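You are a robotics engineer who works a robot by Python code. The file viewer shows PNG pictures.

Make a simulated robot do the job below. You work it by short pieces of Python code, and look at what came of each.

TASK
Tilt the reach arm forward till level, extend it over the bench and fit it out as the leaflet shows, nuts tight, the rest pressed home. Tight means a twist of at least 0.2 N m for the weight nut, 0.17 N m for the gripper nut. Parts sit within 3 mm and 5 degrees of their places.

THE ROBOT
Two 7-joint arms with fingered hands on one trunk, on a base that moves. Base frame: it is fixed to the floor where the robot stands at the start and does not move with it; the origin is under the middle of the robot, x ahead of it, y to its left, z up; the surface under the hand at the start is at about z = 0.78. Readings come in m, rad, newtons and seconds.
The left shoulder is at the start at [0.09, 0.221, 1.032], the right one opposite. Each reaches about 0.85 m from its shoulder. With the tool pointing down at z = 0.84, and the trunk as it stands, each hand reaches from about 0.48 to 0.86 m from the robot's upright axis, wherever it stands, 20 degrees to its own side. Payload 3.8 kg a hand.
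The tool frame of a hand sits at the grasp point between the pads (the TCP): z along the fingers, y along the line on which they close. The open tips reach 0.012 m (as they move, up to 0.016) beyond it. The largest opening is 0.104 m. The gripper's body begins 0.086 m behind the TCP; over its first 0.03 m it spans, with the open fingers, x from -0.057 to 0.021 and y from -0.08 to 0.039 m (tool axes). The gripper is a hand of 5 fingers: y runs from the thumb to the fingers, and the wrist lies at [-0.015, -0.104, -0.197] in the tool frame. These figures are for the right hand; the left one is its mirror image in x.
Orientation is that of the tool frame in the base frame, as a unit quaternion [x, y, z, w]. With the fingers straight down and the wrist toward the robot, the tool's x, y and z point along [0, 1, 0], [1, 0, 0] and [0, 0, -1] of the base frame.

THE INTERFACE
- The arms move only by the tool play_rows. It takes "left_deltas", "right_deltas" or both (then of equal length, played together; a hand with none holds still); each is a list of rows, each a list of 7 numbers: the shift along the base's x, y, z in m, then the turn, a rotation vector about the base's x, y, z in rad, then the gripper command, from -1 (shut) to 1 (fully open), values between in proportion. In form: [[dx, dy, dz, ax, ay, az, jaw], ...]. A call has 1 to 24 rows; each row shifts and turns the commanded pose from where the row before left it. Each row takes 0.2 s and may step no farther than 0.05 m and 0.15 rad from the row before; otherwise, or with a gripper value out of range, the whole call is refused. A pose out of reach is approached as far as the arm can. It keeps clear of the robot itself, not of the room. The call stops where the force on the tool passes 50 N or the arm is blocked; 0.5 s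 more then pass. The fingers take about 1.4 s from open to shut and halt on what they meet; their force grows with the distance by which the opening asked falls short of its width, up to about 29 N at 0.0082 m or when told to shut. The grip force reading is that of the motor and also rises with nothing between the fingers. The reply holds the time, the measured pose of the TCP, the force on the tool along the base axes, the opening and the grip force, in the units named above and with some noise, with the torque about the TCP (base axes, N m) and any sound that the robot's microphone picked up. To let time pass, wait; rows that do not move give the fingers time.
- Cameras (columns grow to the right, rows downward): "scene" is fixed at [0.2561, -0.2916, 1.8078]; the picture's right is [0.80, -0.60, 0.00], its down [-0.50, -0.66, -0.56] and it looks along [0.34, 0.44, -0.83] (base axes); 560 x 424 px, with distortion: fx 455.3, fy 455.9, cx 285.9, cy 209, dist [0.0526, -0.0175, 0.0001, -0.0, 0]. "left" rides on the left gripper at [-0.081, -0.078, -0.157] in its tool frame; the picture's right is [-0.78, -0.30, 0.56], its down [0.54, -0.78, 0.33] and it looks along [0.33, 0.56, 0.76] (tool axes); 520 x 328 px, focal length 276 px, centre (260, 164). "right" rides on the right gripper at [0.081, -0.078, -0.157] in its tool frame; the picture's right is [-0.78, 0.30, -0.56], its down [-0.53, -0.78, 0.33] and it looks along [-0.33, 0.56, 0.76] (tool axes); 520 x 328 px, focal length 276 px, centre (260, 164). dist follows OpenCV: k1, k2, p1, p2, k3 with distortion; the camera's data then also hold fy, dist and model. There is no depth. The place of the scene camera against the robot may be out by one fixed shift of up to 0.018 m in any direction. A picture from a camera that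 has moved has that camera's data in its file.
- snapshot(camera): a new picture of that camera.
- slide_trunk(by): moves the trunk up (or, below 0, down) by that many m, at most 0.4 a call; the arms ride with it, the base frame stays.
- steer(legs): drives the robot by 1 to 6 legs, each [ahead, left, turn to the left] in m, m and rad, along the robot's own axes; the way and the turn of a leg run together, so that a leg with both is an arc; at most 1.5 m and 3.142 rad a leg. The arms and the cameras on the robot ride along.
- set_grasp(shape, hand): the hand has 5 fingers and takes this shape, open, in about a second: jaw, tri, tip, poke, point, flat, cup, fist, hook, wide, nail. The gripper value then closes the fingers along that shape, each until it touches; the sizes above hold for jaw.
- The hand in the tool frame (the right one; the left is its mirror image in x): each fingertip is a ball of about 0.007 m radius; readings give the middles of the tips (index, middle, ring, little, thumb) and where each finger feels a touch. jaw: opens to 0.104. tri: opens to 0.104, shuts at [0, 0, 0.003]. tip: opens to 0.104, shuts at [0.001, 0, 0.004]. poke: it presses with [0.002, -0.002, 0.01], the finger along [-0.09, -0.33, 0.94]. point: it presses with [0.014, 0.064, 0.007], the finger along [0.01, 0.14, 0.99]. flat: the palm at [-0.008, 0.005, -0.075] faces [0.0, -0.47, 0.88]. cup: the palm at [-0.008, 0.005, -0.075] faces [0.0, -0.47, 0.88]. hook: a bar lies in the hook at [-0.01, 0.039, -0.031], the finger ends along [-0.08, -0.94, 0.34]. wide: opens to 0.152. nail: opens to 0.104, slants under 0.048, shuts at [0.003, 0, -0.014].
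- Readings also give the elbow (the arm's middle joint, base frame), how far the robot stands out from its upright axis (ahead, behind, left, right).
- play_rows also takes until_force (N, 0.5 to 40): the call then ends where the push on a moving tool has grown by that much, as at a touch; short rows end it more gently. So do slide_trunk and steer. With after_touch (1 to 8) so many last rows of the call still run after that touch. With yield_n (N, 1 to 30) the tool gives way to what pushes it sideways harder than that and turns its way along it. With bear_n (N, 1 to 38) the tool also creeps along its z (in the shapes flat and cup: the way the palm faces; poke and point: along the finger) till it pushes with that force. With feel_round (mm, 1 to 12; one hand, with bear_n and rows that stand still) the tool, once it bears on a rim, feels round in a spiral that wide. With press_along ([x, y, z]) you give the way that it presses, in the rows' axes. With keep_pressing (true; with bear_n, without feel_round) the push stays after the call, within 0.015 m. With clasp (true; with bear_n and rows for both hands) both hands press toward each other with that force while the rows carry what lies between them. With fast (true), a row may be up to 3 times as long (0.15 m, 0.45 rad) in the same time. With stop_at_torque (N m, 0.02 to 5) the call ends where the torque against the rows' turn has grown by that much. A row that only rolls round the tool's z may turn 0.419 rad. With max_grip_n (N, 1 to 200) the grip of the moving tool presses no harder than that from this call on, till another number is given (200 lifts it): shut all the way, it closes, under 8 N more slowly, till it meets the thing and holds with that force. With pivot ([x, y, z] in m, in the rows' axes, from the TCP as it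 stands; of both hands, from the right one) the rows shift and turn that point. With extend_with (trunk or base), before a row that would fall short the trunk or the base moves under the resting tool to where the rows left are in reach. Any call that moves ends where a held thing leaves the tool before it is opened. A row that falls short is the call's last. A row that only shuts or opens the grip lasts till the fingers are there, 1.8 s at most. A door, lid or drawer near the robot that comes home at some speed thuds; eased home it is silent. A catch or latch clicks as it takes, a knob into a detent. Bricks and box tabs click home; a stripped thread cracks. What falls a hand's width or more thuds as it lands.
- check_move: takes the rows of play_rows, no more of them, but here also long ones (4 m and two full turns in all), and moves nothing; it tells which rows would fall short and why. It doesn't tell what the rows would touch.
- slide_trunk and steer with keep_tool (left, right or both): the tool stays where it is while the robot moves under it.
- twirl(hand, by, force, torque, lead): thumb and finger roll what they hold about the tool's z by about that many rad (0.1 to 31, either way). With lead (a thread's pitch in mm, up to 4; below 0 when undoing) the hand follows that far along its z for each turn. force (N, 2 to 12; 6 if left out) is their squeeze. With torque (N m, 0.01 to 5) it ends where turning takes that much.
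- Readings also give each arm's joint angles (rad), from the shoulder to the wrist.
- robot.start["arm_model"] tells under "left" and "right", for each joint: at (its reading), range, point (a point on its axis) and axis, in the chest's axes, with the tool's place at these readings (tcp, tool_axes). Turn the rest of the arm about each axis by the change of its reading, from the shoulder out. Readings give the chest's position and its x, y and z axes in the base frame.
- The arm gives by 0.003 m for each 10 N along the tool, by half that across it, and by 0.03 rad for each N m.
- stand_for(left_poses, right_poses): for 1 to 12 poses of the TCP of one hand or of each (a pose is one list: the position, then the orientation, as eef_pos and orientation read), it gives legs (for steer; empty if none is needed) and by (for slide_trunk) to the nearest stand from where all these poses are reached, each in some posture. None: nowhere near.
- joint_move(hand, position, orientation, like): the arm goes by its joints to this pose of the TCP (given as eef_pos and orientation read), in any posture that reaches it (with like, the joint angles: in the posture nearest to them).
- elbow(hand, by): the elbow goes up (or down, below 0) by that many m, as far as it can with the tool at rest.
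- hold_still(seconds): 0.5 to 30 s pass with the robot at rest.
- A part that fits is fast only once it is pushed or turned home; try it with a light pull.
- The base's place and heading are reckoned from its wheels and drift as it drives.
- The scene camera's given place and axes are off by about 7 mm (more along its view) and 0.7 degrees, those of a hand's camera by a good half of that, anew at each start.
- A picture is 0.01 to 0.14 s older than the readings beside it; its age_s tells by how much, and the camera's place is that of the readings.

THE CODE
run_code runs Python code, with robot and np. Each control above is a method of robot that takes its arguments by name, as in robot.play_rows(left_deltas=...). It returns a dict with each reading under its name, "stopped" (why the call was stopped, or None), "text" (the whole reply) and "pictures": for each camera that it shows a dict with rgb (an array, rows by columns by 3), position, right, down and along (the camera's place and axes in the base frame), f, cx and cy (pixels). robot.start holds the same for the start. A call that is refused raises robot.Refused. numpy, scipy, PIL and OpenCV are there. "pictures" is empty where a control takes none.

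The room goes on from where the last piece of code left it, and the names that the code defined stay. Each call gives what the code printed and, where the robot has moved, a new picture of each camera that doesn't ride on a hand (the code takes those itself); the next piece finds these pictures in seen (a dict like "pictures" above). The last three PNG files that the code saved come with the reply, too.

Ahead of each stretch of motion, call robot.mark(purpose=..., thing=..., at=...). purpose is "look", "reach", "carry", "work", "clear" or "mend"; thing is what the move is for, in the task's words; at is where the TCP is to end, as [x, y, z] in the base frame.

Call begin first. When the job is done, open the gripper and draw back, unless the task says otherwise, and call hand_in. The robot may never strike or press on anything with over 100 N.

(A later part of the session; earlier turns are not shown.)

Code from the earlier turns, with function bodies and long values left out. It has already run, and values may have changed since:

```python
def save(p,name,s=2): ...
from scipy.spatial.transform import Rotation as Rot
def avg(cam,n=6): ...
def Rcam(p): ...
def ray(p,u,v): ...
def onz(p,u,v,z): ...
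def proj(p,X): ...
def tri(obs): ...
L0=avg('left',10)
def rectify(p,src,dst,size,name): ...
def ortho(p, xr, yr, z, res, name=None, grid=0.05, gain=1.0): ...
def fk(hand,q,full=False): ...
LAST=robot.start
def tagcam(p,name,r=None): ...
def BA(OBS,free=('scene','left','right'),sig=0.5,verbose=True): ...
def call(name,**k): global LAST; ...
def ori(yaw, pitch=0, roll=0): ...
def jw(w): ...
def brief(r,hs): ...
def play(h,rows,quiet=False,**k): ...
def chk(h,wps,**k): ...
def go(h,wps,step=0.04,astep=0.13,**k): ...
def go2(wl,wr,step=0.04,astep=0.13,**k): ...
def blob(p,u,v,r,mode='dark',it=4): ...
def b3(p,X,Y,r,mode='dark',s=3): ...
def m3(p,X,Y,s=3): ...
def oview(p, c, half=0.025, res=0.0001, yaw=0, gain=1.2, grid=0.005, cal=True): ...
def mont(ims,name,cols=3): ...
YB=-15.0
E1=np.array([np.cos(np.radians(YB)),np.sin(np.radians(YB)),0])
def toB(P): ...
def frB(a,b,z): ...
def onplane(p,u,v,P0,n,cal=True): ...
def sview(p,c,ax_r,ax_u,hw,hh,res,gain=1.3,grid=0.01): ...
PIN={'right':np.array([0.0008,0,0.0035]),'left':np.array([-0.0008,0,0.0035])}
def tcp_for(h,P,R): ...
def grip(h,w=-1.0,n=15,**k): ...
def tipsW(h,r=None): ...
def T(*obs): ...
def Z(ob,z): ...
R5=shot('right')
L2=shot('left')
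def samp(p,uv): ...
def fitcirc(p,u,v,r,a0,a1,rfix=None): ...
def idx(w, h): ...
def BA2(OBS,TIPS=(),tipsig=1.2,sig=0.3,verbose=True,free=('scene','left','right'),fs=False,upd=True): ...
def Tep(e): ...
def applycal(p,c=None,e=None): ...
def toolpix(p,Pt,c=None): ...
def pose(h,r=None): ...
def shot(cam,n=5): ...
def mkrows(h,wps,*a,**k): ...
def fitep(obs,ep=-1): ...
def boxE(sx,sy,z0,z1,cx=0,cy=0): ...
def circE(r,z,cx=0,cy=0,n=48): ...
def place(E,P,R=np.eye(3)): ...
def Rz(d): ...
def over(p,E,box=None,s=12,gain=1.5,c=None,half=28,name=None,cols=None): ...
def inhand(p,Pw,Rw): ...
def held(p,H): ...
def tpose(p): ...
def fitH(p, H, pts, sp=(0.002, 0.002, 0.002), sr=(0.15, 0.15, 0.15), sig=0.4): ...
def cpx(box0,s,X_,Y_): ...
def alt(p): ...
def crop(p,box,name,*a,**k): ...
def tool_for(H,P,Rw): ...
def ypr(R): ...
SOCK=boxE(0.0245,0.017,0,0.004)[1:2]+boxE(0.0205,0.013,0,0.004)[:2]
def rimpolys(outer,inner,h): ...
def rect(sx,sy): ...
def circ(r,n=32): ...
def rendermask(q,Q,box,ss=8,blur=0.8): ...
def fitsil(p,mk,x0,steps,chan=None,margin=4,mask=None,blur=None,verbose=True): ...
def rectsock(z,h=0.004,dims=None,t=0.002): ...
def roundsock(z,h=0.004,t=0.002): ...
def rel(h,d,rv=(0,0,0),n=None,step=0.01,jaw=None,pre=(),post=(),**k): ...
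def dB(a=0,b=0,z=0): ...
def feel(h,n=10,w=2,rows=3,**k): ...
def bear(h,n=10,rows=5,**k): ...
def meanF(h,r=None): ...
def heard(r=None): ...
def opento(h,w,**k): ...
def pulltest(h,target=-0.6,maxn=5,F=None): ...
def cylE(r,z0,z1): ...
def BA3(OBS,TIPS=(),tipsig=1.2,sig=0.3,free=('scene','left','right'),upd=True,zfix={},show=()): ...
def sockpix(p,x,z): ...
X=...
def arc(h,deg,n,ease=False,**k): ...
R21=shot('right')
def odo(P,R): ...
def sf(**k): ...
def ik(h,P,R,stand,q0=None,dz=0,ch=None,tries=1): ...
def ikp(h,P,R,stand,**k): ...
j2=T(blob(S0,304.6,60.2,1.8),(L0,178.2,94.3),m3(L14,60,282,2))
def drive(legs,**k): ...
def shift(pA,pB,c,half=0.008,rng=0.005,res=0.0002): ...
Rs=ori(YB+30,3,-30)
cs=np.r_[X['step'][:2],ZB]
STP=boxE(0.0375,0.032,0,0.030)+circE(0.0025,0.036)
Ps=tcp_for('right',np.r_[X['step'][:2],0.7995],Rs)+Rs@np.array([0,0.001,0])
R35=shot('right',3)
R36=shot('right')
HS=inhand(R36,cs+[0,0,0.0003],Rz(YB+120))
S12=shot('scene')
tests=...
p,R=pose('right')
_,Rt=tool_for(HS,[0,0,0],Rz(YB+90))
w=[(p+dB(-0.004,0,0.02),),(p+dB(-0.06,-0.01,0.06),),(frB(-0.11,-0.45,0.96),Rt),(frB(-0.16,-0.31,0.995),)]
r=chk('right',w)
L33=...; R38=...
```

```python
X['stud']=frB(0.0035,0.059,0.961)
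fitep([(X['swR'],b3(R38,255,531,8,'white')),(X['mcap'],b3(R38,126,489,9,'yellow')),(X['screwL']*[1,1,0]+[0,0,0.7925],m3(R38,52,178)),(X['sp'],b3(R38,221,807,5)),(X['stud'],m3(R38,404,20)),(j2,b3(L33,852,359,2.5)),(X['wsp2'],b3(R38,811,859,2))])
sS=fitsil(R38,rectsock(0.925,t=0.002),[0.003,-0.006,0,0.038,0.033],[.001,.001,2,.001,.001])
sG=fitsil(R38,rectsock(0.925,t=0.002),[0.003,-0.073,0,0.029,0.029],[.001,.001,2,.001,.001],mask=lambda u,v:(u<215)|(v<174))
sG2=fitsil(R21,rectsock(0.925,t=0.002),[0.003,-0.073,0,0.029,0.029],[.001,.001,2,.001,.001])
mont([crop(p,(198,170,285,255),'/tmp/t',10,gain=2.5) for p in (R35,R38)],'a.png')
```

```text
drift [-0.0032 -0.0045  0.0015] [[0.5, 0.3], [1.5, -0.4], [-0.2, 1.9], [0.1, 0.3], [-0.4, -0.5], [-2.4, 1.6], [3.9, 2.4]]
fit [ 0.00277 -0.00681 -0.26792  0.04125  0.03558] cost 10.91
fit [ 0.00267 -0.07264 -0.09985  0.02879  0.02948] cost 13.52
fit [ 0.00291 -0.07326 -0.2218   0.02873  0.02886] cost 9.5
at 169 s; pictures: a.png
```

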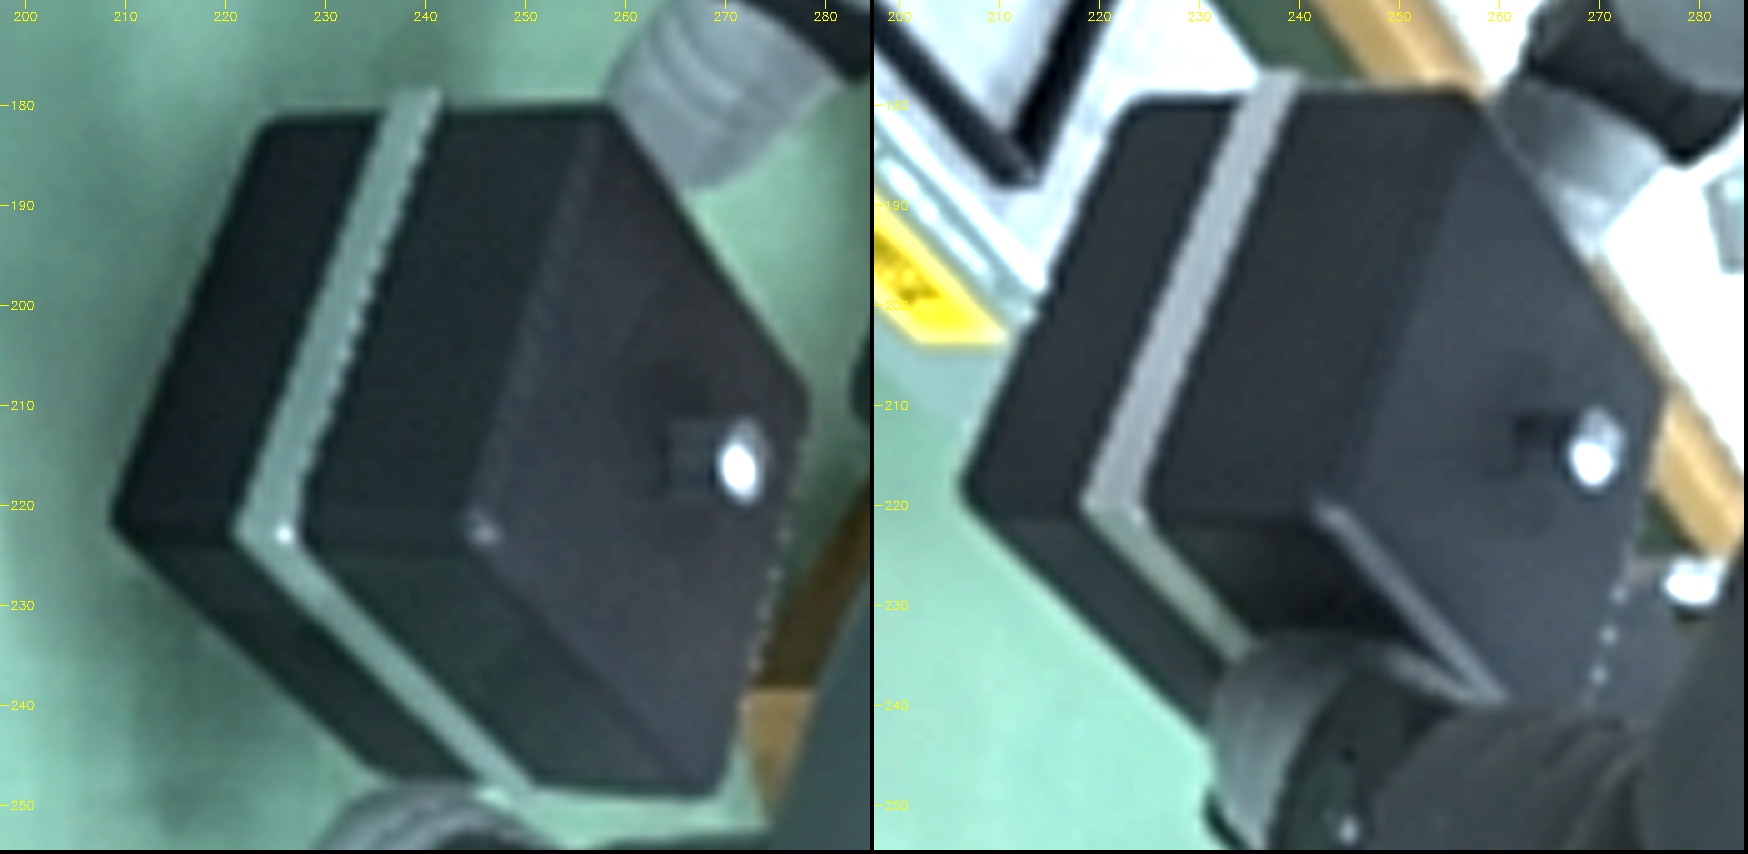

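```python
import inspect
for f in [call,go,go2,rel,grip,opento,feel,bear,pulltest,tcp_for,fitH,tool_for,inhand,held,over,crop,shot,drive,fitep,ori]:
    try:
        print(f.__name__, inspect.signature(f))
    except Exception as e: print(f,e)
print(HS)
print(pose('right'),pose('left'))
print(type(STP), len(STP))
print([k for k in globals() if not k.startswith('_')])
```

```text
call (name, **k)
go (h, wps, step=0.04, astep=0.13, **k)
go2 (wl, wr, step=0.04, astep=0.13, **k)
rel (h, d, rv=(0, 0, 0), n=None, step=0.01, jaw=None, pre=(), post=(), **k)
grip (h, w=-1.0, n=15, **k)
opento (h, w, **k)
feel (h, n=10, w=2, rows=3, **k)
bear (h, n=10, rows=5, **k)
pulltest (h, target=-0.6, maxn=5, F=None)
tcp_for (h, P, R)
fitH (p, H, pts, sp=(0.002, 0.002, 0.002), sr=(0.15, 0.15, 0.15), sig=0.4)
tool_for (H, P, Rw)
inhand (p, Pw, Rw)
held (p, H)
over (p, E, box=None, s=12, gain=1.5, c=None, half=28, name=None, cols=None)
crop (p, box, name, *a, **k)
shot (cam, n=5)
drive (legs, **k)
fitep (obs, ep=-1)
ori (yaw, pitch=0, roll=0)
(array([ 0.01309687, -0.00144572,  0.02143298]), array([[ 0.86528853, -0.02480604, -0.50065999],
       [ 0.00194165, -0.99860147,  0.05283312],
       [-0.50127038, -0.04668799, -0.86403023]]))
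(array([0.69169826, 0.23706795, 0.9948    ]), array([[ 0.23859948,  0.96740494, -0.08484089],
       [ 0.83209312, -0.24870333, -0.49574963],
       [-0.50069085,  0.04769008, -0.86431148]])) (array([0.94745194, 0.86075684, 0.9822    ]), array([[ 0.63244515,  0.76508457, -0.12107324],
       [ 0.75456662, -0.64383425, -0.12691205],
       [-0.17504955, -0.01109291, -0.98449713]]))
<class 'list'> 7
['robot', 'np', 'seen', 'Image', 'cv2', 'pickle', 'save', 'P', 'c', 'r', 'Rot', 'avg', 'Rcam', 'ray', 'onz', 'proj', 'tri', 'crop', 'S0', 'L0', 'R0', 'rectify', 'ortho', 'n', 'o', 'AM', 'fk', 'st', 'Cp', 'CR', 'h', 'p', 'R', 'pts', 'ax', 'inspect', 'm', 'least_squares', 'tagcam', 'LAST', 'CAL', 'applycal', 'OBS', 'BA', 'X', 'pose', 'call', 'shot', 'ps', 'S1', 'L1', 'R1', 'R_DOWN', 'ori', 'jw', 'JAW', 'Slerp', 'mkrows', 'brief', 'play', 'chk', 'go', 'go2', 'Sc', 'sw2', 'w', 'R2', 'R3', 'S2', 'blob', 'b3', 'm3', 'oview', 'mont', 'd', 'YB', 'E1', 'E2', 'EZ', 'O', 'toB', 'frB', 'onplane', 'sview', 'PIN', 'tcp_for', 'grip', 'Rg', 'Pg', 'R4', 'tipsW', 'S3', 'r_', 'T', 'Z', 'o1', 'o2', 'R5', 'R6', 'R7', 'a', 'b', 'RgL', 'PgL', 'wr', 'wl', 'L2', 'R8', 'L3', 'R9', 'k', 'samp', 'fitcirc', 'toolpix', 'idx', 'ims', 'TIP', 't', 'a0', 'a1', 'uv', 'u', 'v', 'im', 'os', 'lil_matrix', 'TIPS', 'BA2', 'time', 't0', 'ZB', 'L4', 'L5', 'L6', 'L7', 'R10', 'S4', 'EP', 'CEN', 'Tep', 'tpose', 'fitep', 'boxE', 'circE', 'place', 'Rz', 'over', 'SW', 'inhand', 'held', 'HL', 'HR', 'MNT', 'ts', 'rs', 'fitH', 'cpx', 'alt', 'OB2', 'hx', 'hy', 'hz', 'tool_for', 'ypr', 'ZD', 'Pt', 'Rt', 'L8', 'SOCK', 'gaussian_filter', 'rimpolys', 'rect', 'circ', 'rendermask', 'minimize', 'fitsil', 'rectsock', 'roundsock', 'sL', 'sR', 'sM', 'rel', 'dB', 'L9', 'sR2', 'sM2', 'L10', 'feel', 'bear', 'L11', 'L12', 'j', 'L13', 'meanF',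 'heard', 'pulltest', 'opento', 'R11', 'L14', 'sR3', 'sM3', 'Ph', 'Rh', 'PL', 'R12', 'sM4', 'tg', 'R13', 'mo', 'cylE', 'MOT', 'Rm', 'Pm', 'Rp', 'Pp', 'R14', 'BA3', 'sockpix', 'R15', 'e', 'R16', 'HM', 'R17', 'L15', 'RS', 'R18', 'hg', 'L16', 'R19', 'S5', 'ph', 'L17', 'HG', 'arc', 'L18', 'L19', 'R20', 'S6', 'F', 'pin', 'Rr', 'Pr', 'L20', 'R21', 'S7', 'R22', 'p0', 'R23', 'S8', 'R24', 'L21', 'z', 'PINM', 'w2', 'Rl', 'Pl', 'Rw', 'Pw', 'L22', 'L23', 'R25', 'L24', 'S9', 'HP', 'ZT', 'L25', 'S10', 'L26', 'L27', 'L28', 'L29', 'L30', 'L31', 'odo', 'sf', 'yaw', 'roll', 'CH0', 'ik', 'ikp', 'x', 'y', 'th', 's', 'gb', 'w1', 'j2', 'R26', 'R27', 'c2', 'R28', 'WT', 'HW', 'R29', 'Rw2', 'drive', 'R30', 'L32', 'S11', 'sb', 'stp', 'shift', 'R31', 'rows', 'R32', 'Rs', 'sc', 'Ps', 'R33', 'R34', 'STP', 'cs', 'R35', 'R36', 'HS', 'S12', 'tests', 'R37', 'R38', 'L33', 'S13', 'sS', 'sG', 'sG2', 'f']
at 169 s; pictures: none, as the robot has not moved
```

```python
R39=shot('right')
Pw,Rw=held(R39,HS)
print(toB(Pw),ypr(Rw), sS, sG)
print(STP)
crop(R39,(150,120,350,300),'a.png',s=6)
over(R39,place(STP,Pw,Rw),box=(150,120,350,300),s=6,name='b.png')
save(R39,'c.png',2)
```

```text
[-0.05176661 -0.06890028  0.97051224] [180.6   0.2 179.8] [ 0.00276647 -0.00680731 -0.26792351  0.04125267  0.03558324] [ 0.00267499 -0.07263702 -0.0998458   0.02879252  0.02948164]
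[array([[ 0.01875,  0.016  ,  0.     ],
       [ 0.01875, -0.016  ,  0.     ],
       [-0.01875, -0.016  ,  0.     ],
       [-0.01875,  0.016  ,  0.     ],
       [ 0.01875,  0.016  ,  0.     ]]), array([[ 0.01875,  0.016  ,  0.03   ],
       [ 0.01875, -0.016  ,  0.03   ],
       [-0.01875, -0.016  ,  0.03   ],
       [-0.01875,  0.016  ,  0.03   ],
       [ 0.01875,  0.016  ,  0.03   ]]), array([[0.01875, 0.016  , 0.     ],
       [0.01875, 0.016  , 0.03   ]]), array([[ 0.01875, -0.016  ,  0.     ],
       [ 0.01875, -0.016  ,  0.03   ]]), array([[-0.01875, -0.016  ,  0.     ],
       [-0.01875, -0.016  ,  0.03   ]]), array([[-0.01875,  0.016  ,  0.     ],
       [-0.01875,  0.016  ,  0.03   ]]), array([[ 2.50000000e-03,  0.00000000e+00,  3.60000000e-02],
       [ 2.47861215e-03,  3.26315481e-04,  3.60000000e-02],
       [ 2.41481457e-03,  6.47047613e-04,  3.60000000e-02],
       [ 2.30969883e-03,  9.56708581e-04,  3.60000000e-02],
       [ 2.16506351e-03,  1.25000000e-03,  3.60000000e-02],
       [ 1.98338335e-03,  1.52190357e-03,  3.60000000e-02],
       [ 1.76776695e-03,  1.76776695e-03,  3.60000000e-02],
       [ 1.52190357e-03,  1.98338335e-03,  3.60000000e-02],
       [ 1.25000000e-03,  2.16506351e-03,  3.60000000e-02],
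       [ 9.56708581e-04,  2.30969883e-03,  3.60000000e-02],
       [ 6.47047613e-04,  2.41481457e-03,  3.60000000e-02],
       [ 3.26315481e-04,  2.47861215e-03,  3.60000000e-02],
       [ 1.53080850e-19,  2.50000000e-03,  3.60000000e-02],
       [-3.26315481e-04,  2.47861215e-03,  3.60000000e-02],
       [-6.47047613e-04,  2.41481457e-03,  3.60000000e-02],
       [-9.56708581e-04,  2.30969883e-03,  3.60000000e-02],
       [-1.25000000e-03,  2.16506351e-03,  3.60000000e-02],
       [-1.52190357e-03,  1.98338335e-03,  3.60000000e-02],
       [-1.76776695e-03,  1.76776695e-03,  3.60000000e-02],
       [-1.98338335e-03,  1.52190357e-03,  3.60000000e-02],
       [-2.16506351e-03,  1.25000000e-03,  3.60000000e-02],
       [-2.30969883e-03,  9.56708581e-04,  3.60000000e-02],
       [-2.41481457e-03,  6.47047613e-04,  3.60000000e-02],
       [-2.47861215e-03,  3.26315481e-04,  3.60000000e-02],
       [-2.50000000e-03,  3.06161700e-19,  3.60000000e-02],
       [-2.47861215e-03, -3.26315481e-04,  3.60000000e-02],
       [-2.41481457e-03, -6.47047613e-04,  3.60000000e-02],
       [-2.30969883e-03, -9.56708581e-04,  3.60000000e-02],
       [-2.16506351e-03, -1.25000000e-03,  3.60000000e-02],
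       [-1.98338335e-03, -1.52190357e-03,  3.60000000e-02],
       [-1.76776695e-03, -1.76776695e-03,  3.60000000e-02],
       [-1.52190357e-03, -1.98338335e-03,  3.60000000e-02],
       [-1.25000000e-03, -2.16506351e-03,  3.60000000e-02],
       [-9.56708581e-04, -2.30969883e-03,  3.60000000e-02],
       [-6.47047613e-04, -2.41481457e-03,  3.60000000e-02],
       [-3.26315481e-04, -2.47861215e-03,  3.60000000e-02],
       [-4.59242550e-19, -2.50000000e-03,  3.60000000e-02],
       [ 3.26315481e-04, -2.47861215e-03,  3.60000000e-02],
       [ 6.47047613e-04, -2.41481457e-03,  3.60000000e-02],
       [ 9.56708581e-04, -2.30969883e-03,  3.60000000e-02],
       [ 1.25000000e-03, -2.16506351e-03,  3.60000000e-02],
       [ 1.52190357e-03, -1.98338335e-03,  3.60000000e-02],
       [ 1.76776695e-03, -1.76776695e-03,  3.60000000e-02],
       [ 1.98338335e-03, -1.52190357e-03,  3.60000000e-02],
       [ 2.16506351e-03, -1.25000000e-03,  3.60000000e-02],
       [ 2.30969883e-03, -9.56708581e-04,  3.60000000e-02],
       [ 2.41481457e-03, -6.47047613e-04,  3.60000000e-02],
       [ 2.47861215e-03, -3.26315481e-04,  3.60000000e-02],
       [ 2.50000000e-03, -6.12323400e-19,  3.60000000e-02]])]
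at 169 s; pictures: a.png, b.png, c.png
```

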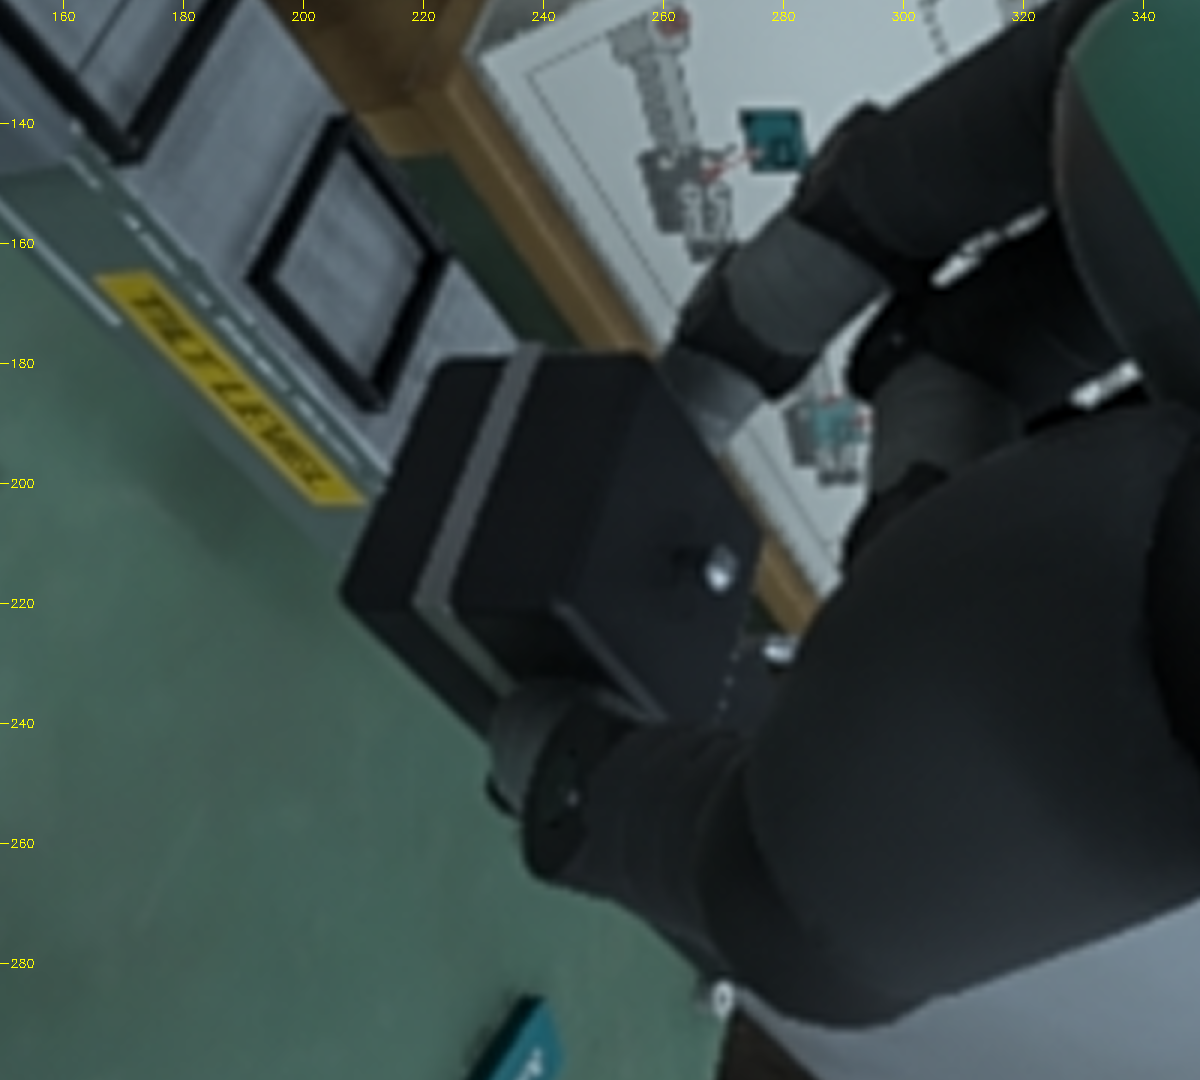

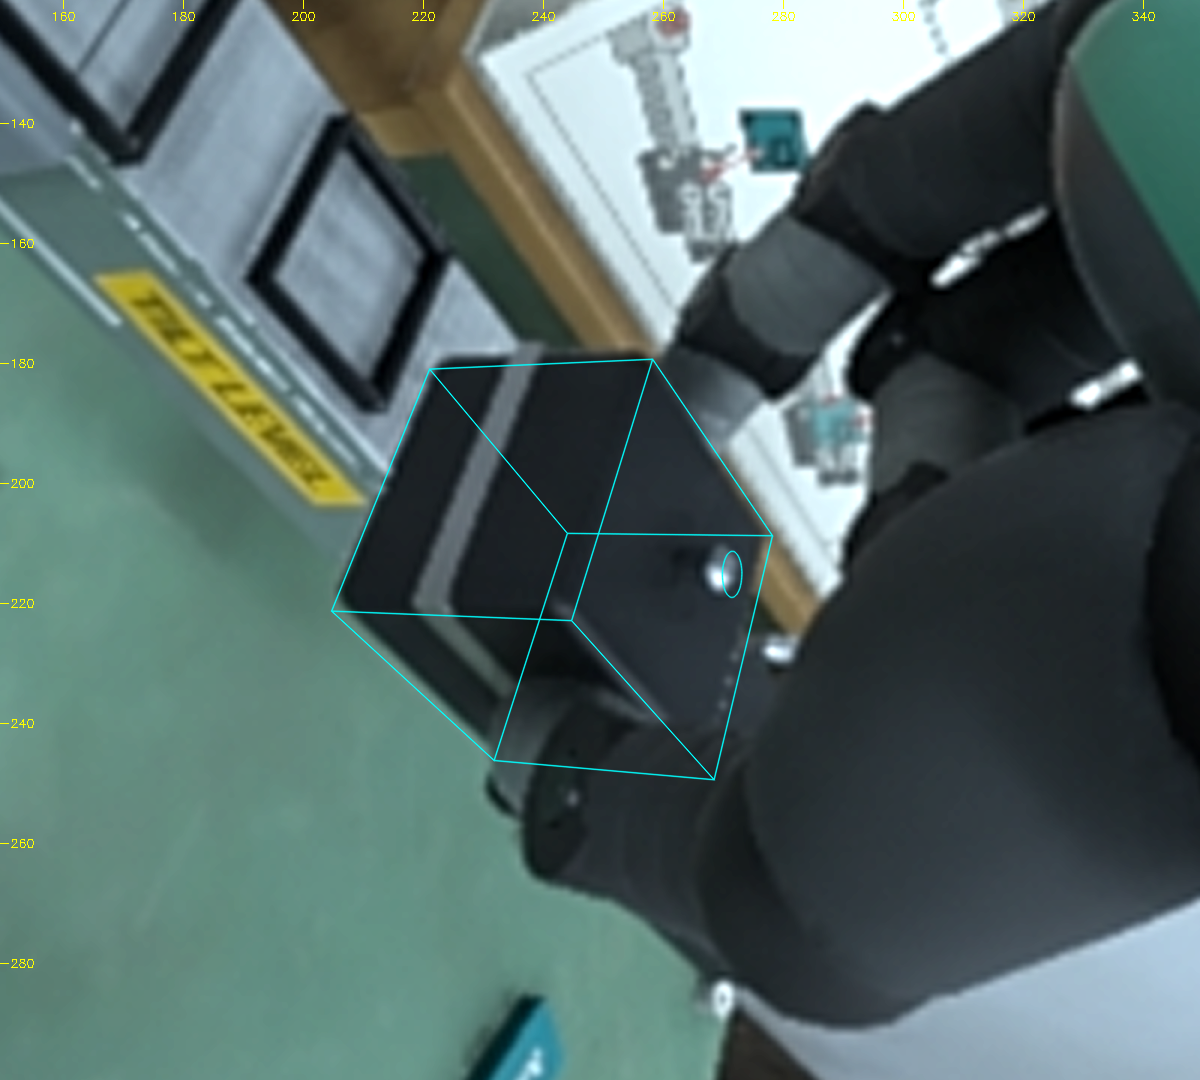

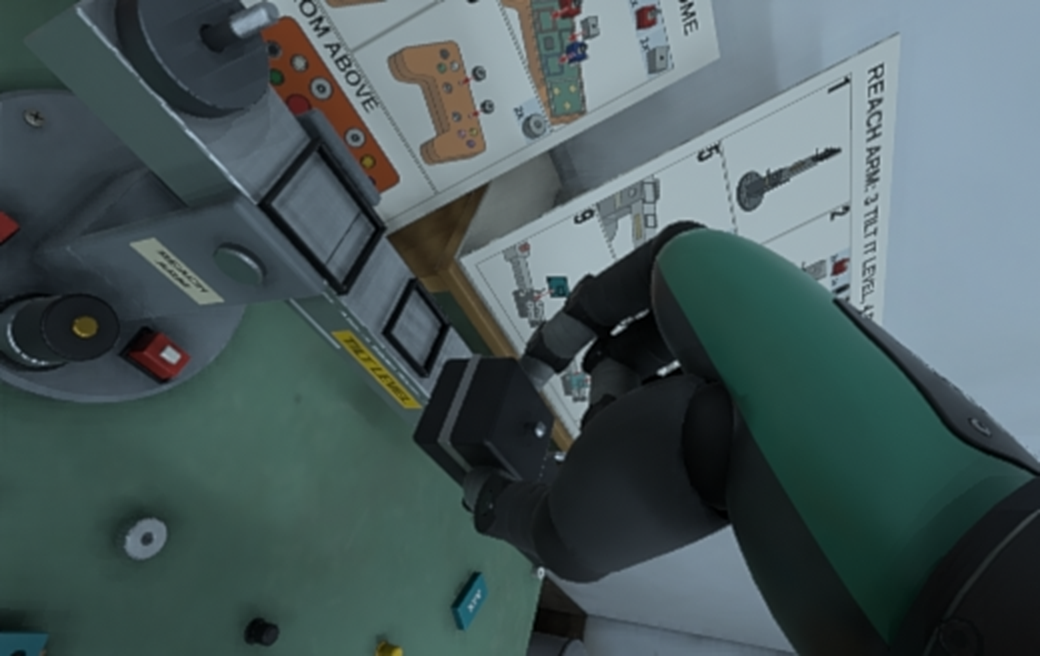

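```python
cs=[np.array([sx*0.01875,sy*0.016,z]) for z in (0,0.03) for sx in (1,-1) for sy in (1,-1)]
for c_ in cs: print(c_, np.round(proj(R39,Pw+Rw@c_),1))
print(Rot.from_matrix(Rw).as_euler('ZYX',degrees=True))
crop(R39,(195,165,295,255),'a.png',s=12,gain=3)
```

```text
[0.01875 0.016   0.     ] [208.2 228.1]
[ 0.01875 -0.016    0.     ] [224.  187.9]
[-0.01875  0.016    0.     ] [234.2 251.9]
[-0.01875 -0.016    0.     ] [246.1 214.2]
[0.01875 0.016   0.03   ] [247.7 230.4]
[ 0.01875 -0.016    0.03   ] [260.8 187. ]
[-0.01875  0.016    0.03   ] [270.4 255.6]
[-0.01875 -0.016    0.03   ] [279.9 215.1]
[75.6085315  -0.16837269  0.17644597]
at 169 s; pictures: a.png
```

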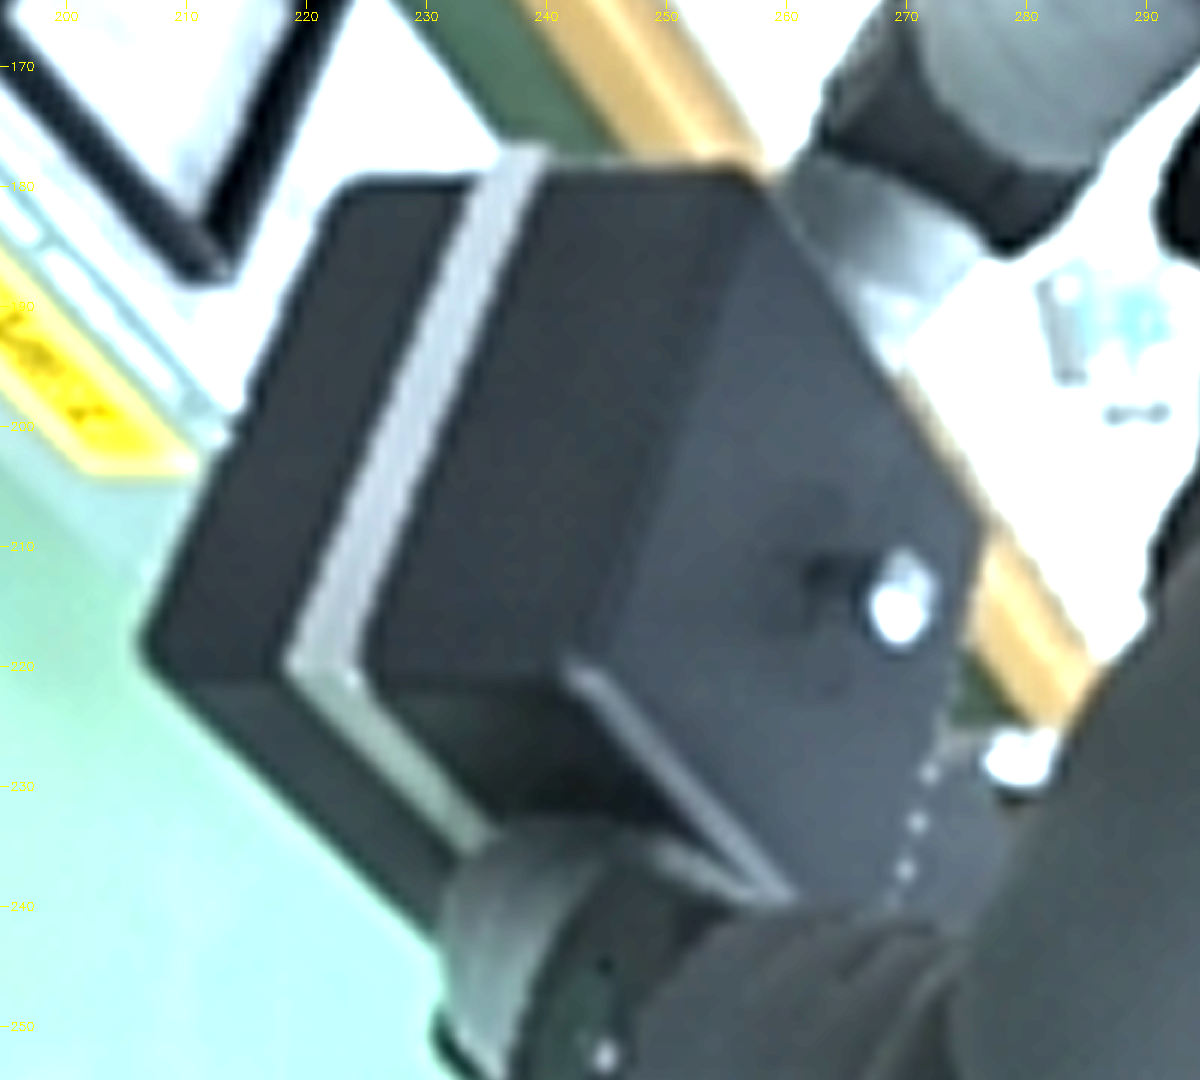

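```python
pc=applycal(R39)
for c_ in cs: print(c_, np.round(proj(pc,Pw+Rw@c_),1))
pts=[((0.01875,0.016,0),205.3,218.6),((0.01875,-0.016,0),222.5,179.0),((0.01875,0.016,0.03),243.5,220.5),((0.01875,-0.016,0.03),257.3,177.7),((-0.01875,-0.016,0.03),276.8,208.3),((0,0,0.036),269.8,214.3)]
HS2=fitH(R39,HS,pts)
Pw2,Rw2=held(R39,HS2)
print(toB(Pw2),Rot.from_matrix(Rw2).as_euler('ZYX',degrees=True))
over(R39,place(STP,Pw2,Rw2),box=(195,165,295,255),s=12,name='b.png',gain=3)
```

```text
[0.01875 0.016   0.     ] [204.8 221.4]
[ 0.01875 -0.016    0.     ] [221.1 181. ]
[-0.01875  0.016    0.     ] [231.9 246.2]
[-0.01875 -0.016    0.     ] [244.1 208.4]
[0.01875 0.016   0.03   ] [244.8 222.9]
[ 0.01875 -0.016    0.03   ] [258.3 179.4]
[-0.01875  0.016    0.03   ] [268.5 249.4]
[-0.01875 -0.016    0.03   ] [278.3 208.8]
dH mm [-2.  -2.9 -2.4] deg [-1.1 -0.2 -0.9] res [-0.6 -0.4 -0.8  0.4 -0.  -0.1  0.6  0.8  0.4 -0.2  0.3 -0.4]
[-0.0488942  -0.07084079  0.96806672] [74.69410606 -0.37687296 -0.9272778 ]
at 169 s; pictures: b.png
```

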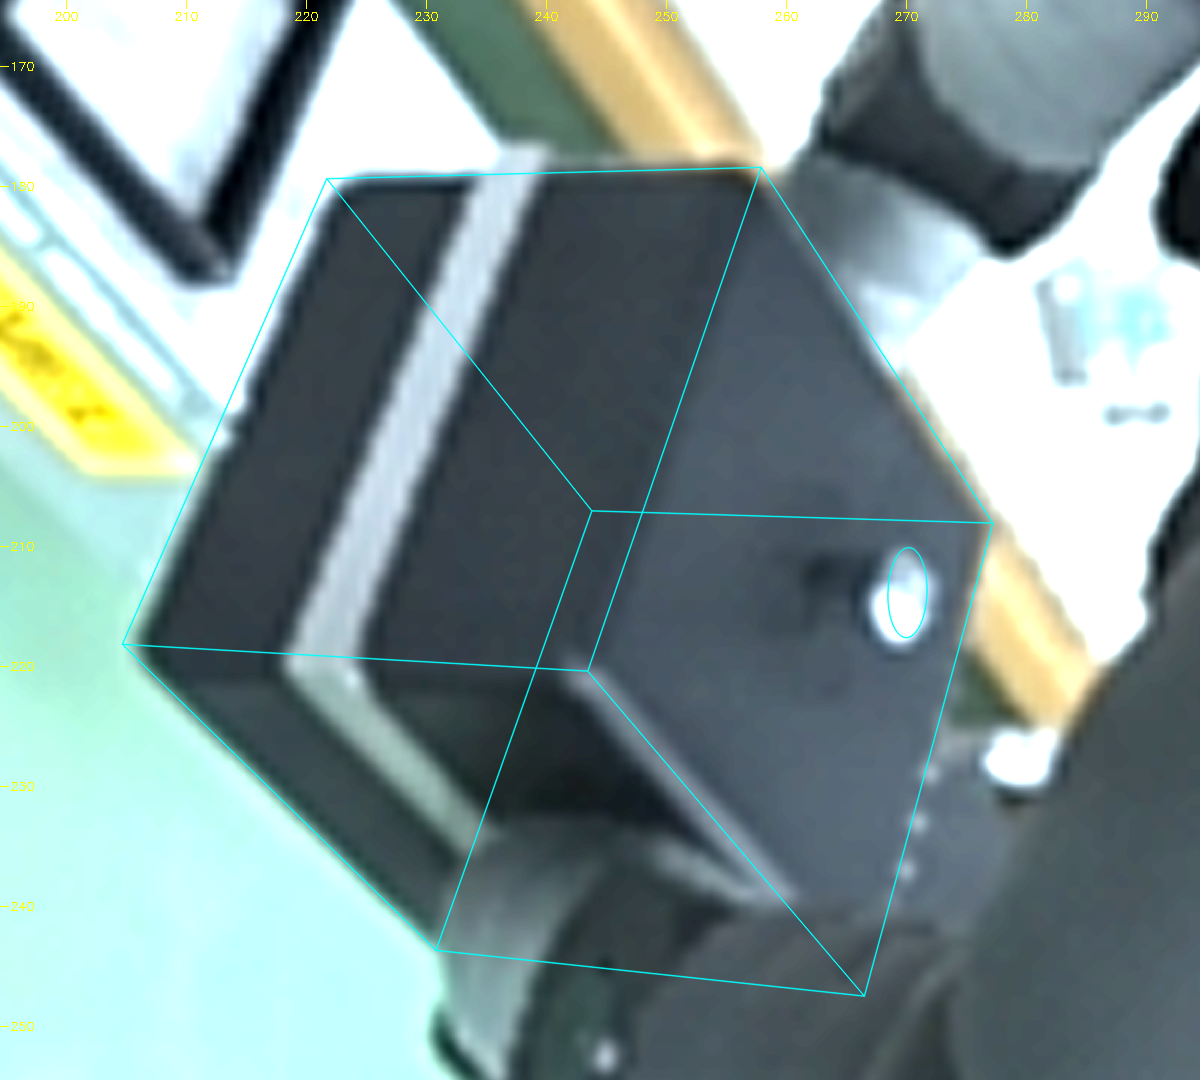

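```python
mp=[(0.01875,0.016,0),(0.01875,-0.016,0),(0.01875,0.016,0.0125),(0.01875,-0.016,0.0125),(0.01875,0.016,0.03),(0,0,0.036)]
f35=[(208.7,222.3),(224,181.3),(223.5,223),(238.5,178.8),(245.5,222.7),(271.5,216)]
f38=[(206,218.5),(222.7,179),(221,220),(237.5,176.8),(242.7,220.7),(269.4,215.2)]
pts=[]
for m_,a_,b_ in zip(mp,f35,f38):
    uv=proj(pc,Pw+Rw@np.array(m_))
    print(np.round(uv-np.array(a_),1))
    pts.append((m_,)+tuple(uv+np.array(b_)-np.array(a_)))
HS3=fitH(R39,HS,pts,sp=(0.0015,0.0007,0.0015))
Pw3,Rw3=held(R39,HS3)
print(toB(Pw3),Rot.from_matrix(Rw3).as_euler('ZYX',degrees=True), HS3[0], PIN)
print(LAST['right_opening'] if 'right_opening' in LAST else LAST.keys())
```

```text
[-3.9 -0.9]
[-2.9 -0.3]
[-2.8 -1. ]
[-2.6  1.6]
[-0.7  0.2]
[ 0.  -0.8]
dH mm [ 2.1 -0.5 -1. ] deg [-1.1 -1.1 -1.7] res [-0.   0.4  0.3 -0.1 -0.2  0.1  0.  -0.   0.1 -0.3 -0.2  0.1]
[-0.05131848 -0.06683263  0.9694829 ] [73.95628792 -1.3108812  -0.95025701] [ 0.01540853 -0.00102377  0.02131594] {'right': array([0.0008, 0.    , 0.0035]), 'left': array([-0.0008,  0.    ,  0.0035])}
dict_keys(['stopped', 'text', 'time_s', 'left_eef_pos', 'left_orientation', 'left_wrist_force', 'left_ft_torque', 'left_gripper_width', 'left_finger_force', 'left_shape', 'left_fingertips', 'left_joint angles', 'left_elbow', 'right_eef_pos', 'right_orientation', 'right_wrist_force', 'right_ft_torque', 'right_gripper_width', 'right_finger_force', 'right_shape', 'right_fingertips', 'right_touch', 'right_joint angles', 'right_elbow', 'trunk travel left (down, up)', 'robot x, y, heading', 'stands out', 'chest position', 'chest axes', 'pictures'])
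at 169 s; pictures: none, as the robot has not moved
```

```python
print(LAST['right_fingertips'], LAST['right_gripper_width'], LAST['right_touch'])
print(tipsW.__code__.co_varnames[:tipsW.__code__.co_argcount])
tw=tipsW('right')
print(tw)
for nm,(P_,R_) in dict(HS=(Pw,Rw),HS2=(Pw2,Rw2),HS3=(Pw3,Rw3)).items():
    print(nm, np.round([(R_.T@(np.array(t)-P_))*1000 for t in np.array(tw)[[0,4]]],1))
S14=shot('scene')
ims=[over(S14,place(STP,P_,R_),c=P_+[0,0,0.015],half=25,s=12,name='/tmp/x.png',gain=2.5) for (P_,R_) in [(Pw2,Rw2),(Pw3,Rw3)]]
mont(ims,'a.png',2)
```

```text
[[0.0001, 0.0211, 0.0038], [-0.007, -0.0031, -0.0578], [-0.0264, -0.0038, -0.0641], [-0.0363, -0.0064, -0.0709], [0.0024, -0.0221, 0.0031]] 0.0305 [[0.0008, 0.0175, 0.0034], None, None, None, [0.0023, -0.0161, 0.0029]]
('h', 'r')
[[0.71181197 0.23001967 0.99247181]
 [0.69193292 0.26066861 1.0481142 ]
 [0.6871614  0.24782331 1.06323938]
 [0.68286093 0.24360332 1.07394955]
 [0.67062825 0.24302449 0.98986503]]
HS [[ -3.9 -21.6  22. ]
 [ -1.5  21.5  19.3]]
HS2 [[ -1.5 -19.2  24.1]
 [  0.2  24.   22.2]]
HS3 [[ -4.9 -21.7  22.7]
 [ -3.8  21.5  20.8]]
at 169 s; pictures: x.png, a.png
```

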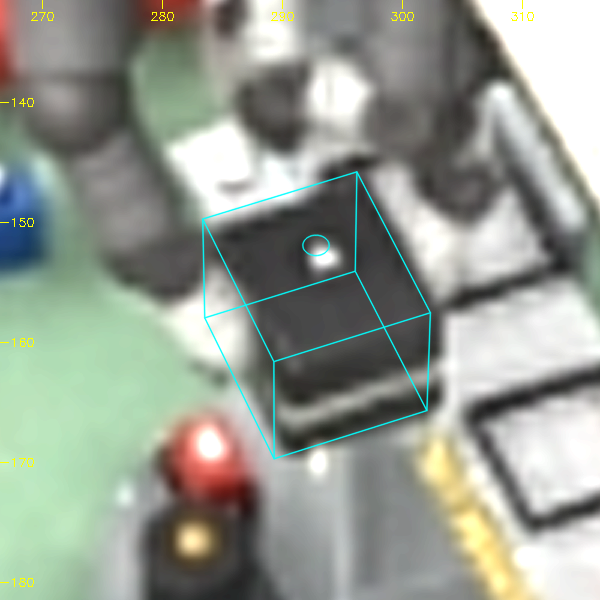

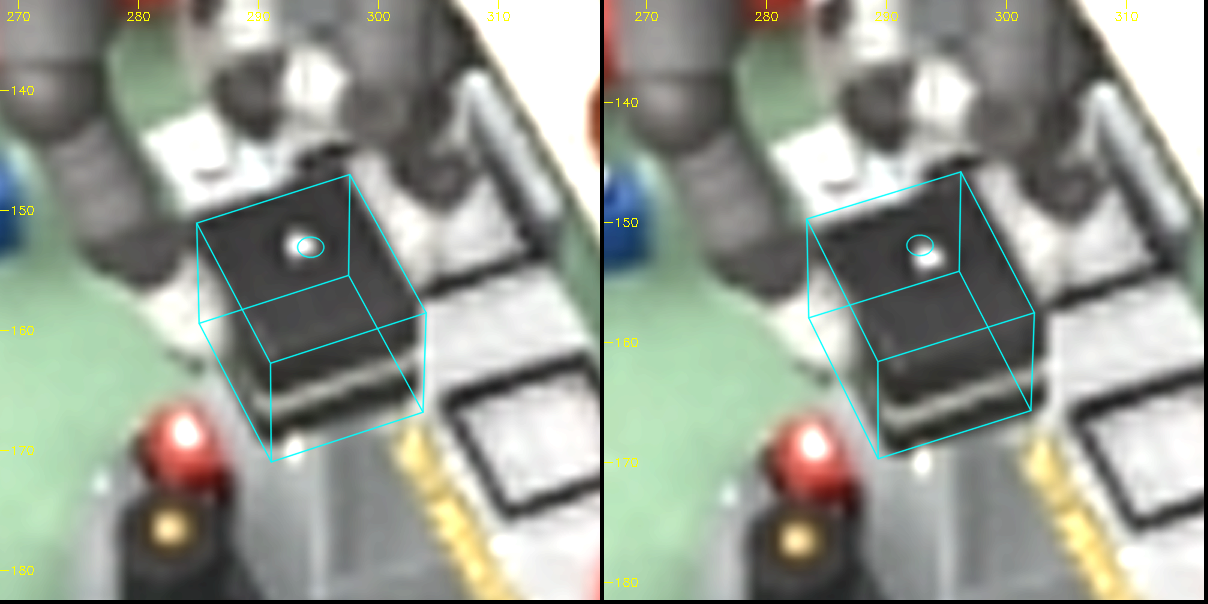

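```python
HSf=(0.7*HS3[0]+0.3*HS2[0], Rot.from_matrix([HS3[1],HS2[1]]).mean(weights=[0.7,0.3]).as_matrix())
tgt=frB(0.0028,-0.0068,0.9335)
Pt,Rt=tool_for(HSf,tgt,Rz(YB+90))
print(toB(Pt),ypr(Rt))
Pm_=Pt+np.array([0,0,0.022])-E1*0.008
chk('right',[(Pm_,Rt,-1),(Pt,Rt,-1)])
```

```text
[ 0.00228828 -0.00785807  0.96013947] [  1.6   1.9 -30.9]
right 4 rows: every row is in reach
right fingertips at the last pose, as now bent (base frame): [[0.784, 0.284, 0.957], [0.764, 0.313, 1.014], [0.76, 0.302, 1.029], [0.756, 0.297, 1.04], [0.742, 0.295, 0.956]]
at 169 s; pictures: scene
```

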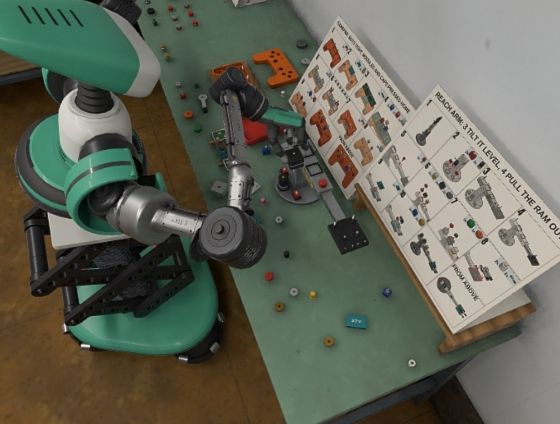

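```python
robot.mark(purpose='carry',thing='stepper motor',at=[float(x) for x in Pt])
go('right',[(Pm_,Rt,-1),(Pt,Rt,-1)],step=0.025)
R40=shot('right')
Pw,Rw=held(R40,HSf)
print(toB(Pw),Rot.from_matrix(Rw).as_euler('ZYX',degrees=True))
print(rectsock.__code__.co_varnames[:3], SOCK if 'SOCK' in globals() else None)
E=place(STP,Pw,Rw)+place(boxE(0.0412,0.0356,0.004),frB(0.0028,-0.0068,0.925),Rz(YB+90))
over(R40,E,box=(180,150,300,270),s=10,name='b.png',gain=2)
crop(R40,(180,150,300,270),'a.png',s=10,gain=2)
```

```text
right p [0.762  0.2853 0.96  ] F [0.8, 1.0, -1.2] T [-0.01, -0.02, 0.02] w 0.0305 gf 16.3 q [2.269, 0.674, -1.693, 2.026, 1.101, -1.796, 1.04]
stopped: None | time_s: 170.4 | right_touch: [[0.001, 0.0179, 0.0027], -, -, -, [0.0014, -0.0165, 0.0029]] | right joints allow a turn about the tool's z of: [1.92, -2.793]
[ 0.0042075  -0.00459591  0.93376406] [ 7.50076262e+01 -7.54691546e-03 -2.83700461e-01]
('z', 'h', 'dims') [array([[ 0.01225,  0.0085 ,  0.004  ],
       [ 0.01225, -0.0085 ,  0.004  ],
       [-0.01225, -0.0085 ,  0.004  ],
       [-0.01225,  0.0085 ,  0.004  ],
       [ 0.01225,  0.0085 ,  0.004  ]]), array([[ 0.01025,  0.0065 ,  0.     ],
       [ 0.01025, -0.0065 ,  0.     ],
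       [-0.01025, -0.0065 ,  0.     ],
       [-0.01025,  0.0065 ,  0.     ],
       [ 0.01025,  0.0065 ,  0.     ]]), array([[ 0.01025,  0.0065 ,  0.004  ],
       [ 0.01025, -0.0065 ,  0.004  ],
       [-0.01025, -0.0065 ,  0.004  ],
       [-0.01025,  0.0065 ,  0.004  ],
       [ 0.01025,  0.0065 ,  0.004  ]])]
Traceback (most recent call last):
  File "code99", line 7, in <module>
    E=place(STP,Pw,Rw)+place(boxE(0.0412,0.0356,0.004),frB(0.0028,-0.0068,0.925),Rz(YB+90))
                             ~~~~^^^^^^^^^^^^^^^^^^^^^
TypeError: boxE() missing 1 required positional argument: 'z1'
at 170 s; pictures: scene
```

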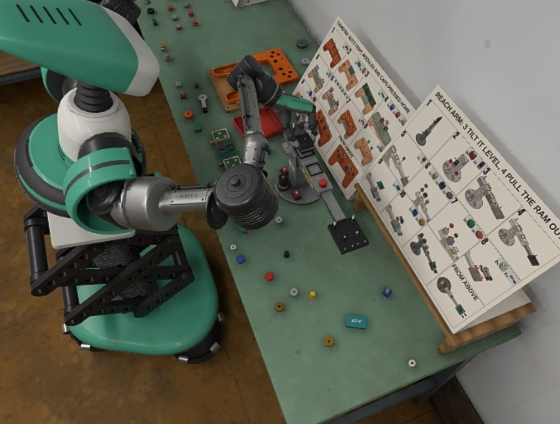

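```python
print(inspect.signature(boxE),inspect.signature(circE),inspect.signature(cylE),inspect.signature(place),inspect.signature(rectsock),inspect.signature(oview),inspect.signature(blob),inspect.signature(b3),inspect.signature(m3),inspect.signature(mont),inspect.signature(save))
print(boxE(1,2,0,3)[0])
def rectE(lx,ly,z): return [np.array([[lx/2,ly/2,z],[lx/2,-ly/2,z],[-lx/2,-ly/2,z],[-lx/2,ly/2,z],[lx/2,ly/2,z]])]
E=place(STP[:1],Pw,Rw)+place(rectE(0.0412,0.0356,0.004)+rectE(0.0452,0.0396,0.004)+rectE(0.0452,0.0396,0.0),frB(0.0028,-0.0068,0.925),Rz(YB+90))
over(R40,E,box=(180,150,300,270),s=10,name='b.png',gain=2)
crop(R40,(180,150,300,270),'a.png',s=10,gain=2)
```

```text
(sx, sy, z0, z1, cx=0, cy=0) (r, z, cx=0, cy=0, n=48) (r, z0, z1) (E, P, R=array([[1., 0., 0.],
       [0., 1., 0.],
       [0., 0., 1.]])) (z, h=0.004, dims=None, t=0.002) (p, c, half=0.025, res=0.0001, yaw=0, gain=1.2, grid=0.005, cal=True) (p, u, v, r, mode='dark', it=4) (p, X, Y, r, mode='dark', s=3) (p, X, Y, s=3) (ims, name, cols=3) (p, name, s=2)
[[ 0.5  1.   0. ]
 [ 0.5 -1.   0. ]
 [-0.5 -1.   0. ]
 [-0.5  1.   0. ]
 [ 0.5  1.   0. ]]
at 170 s; pictures: b.png, a.png
```

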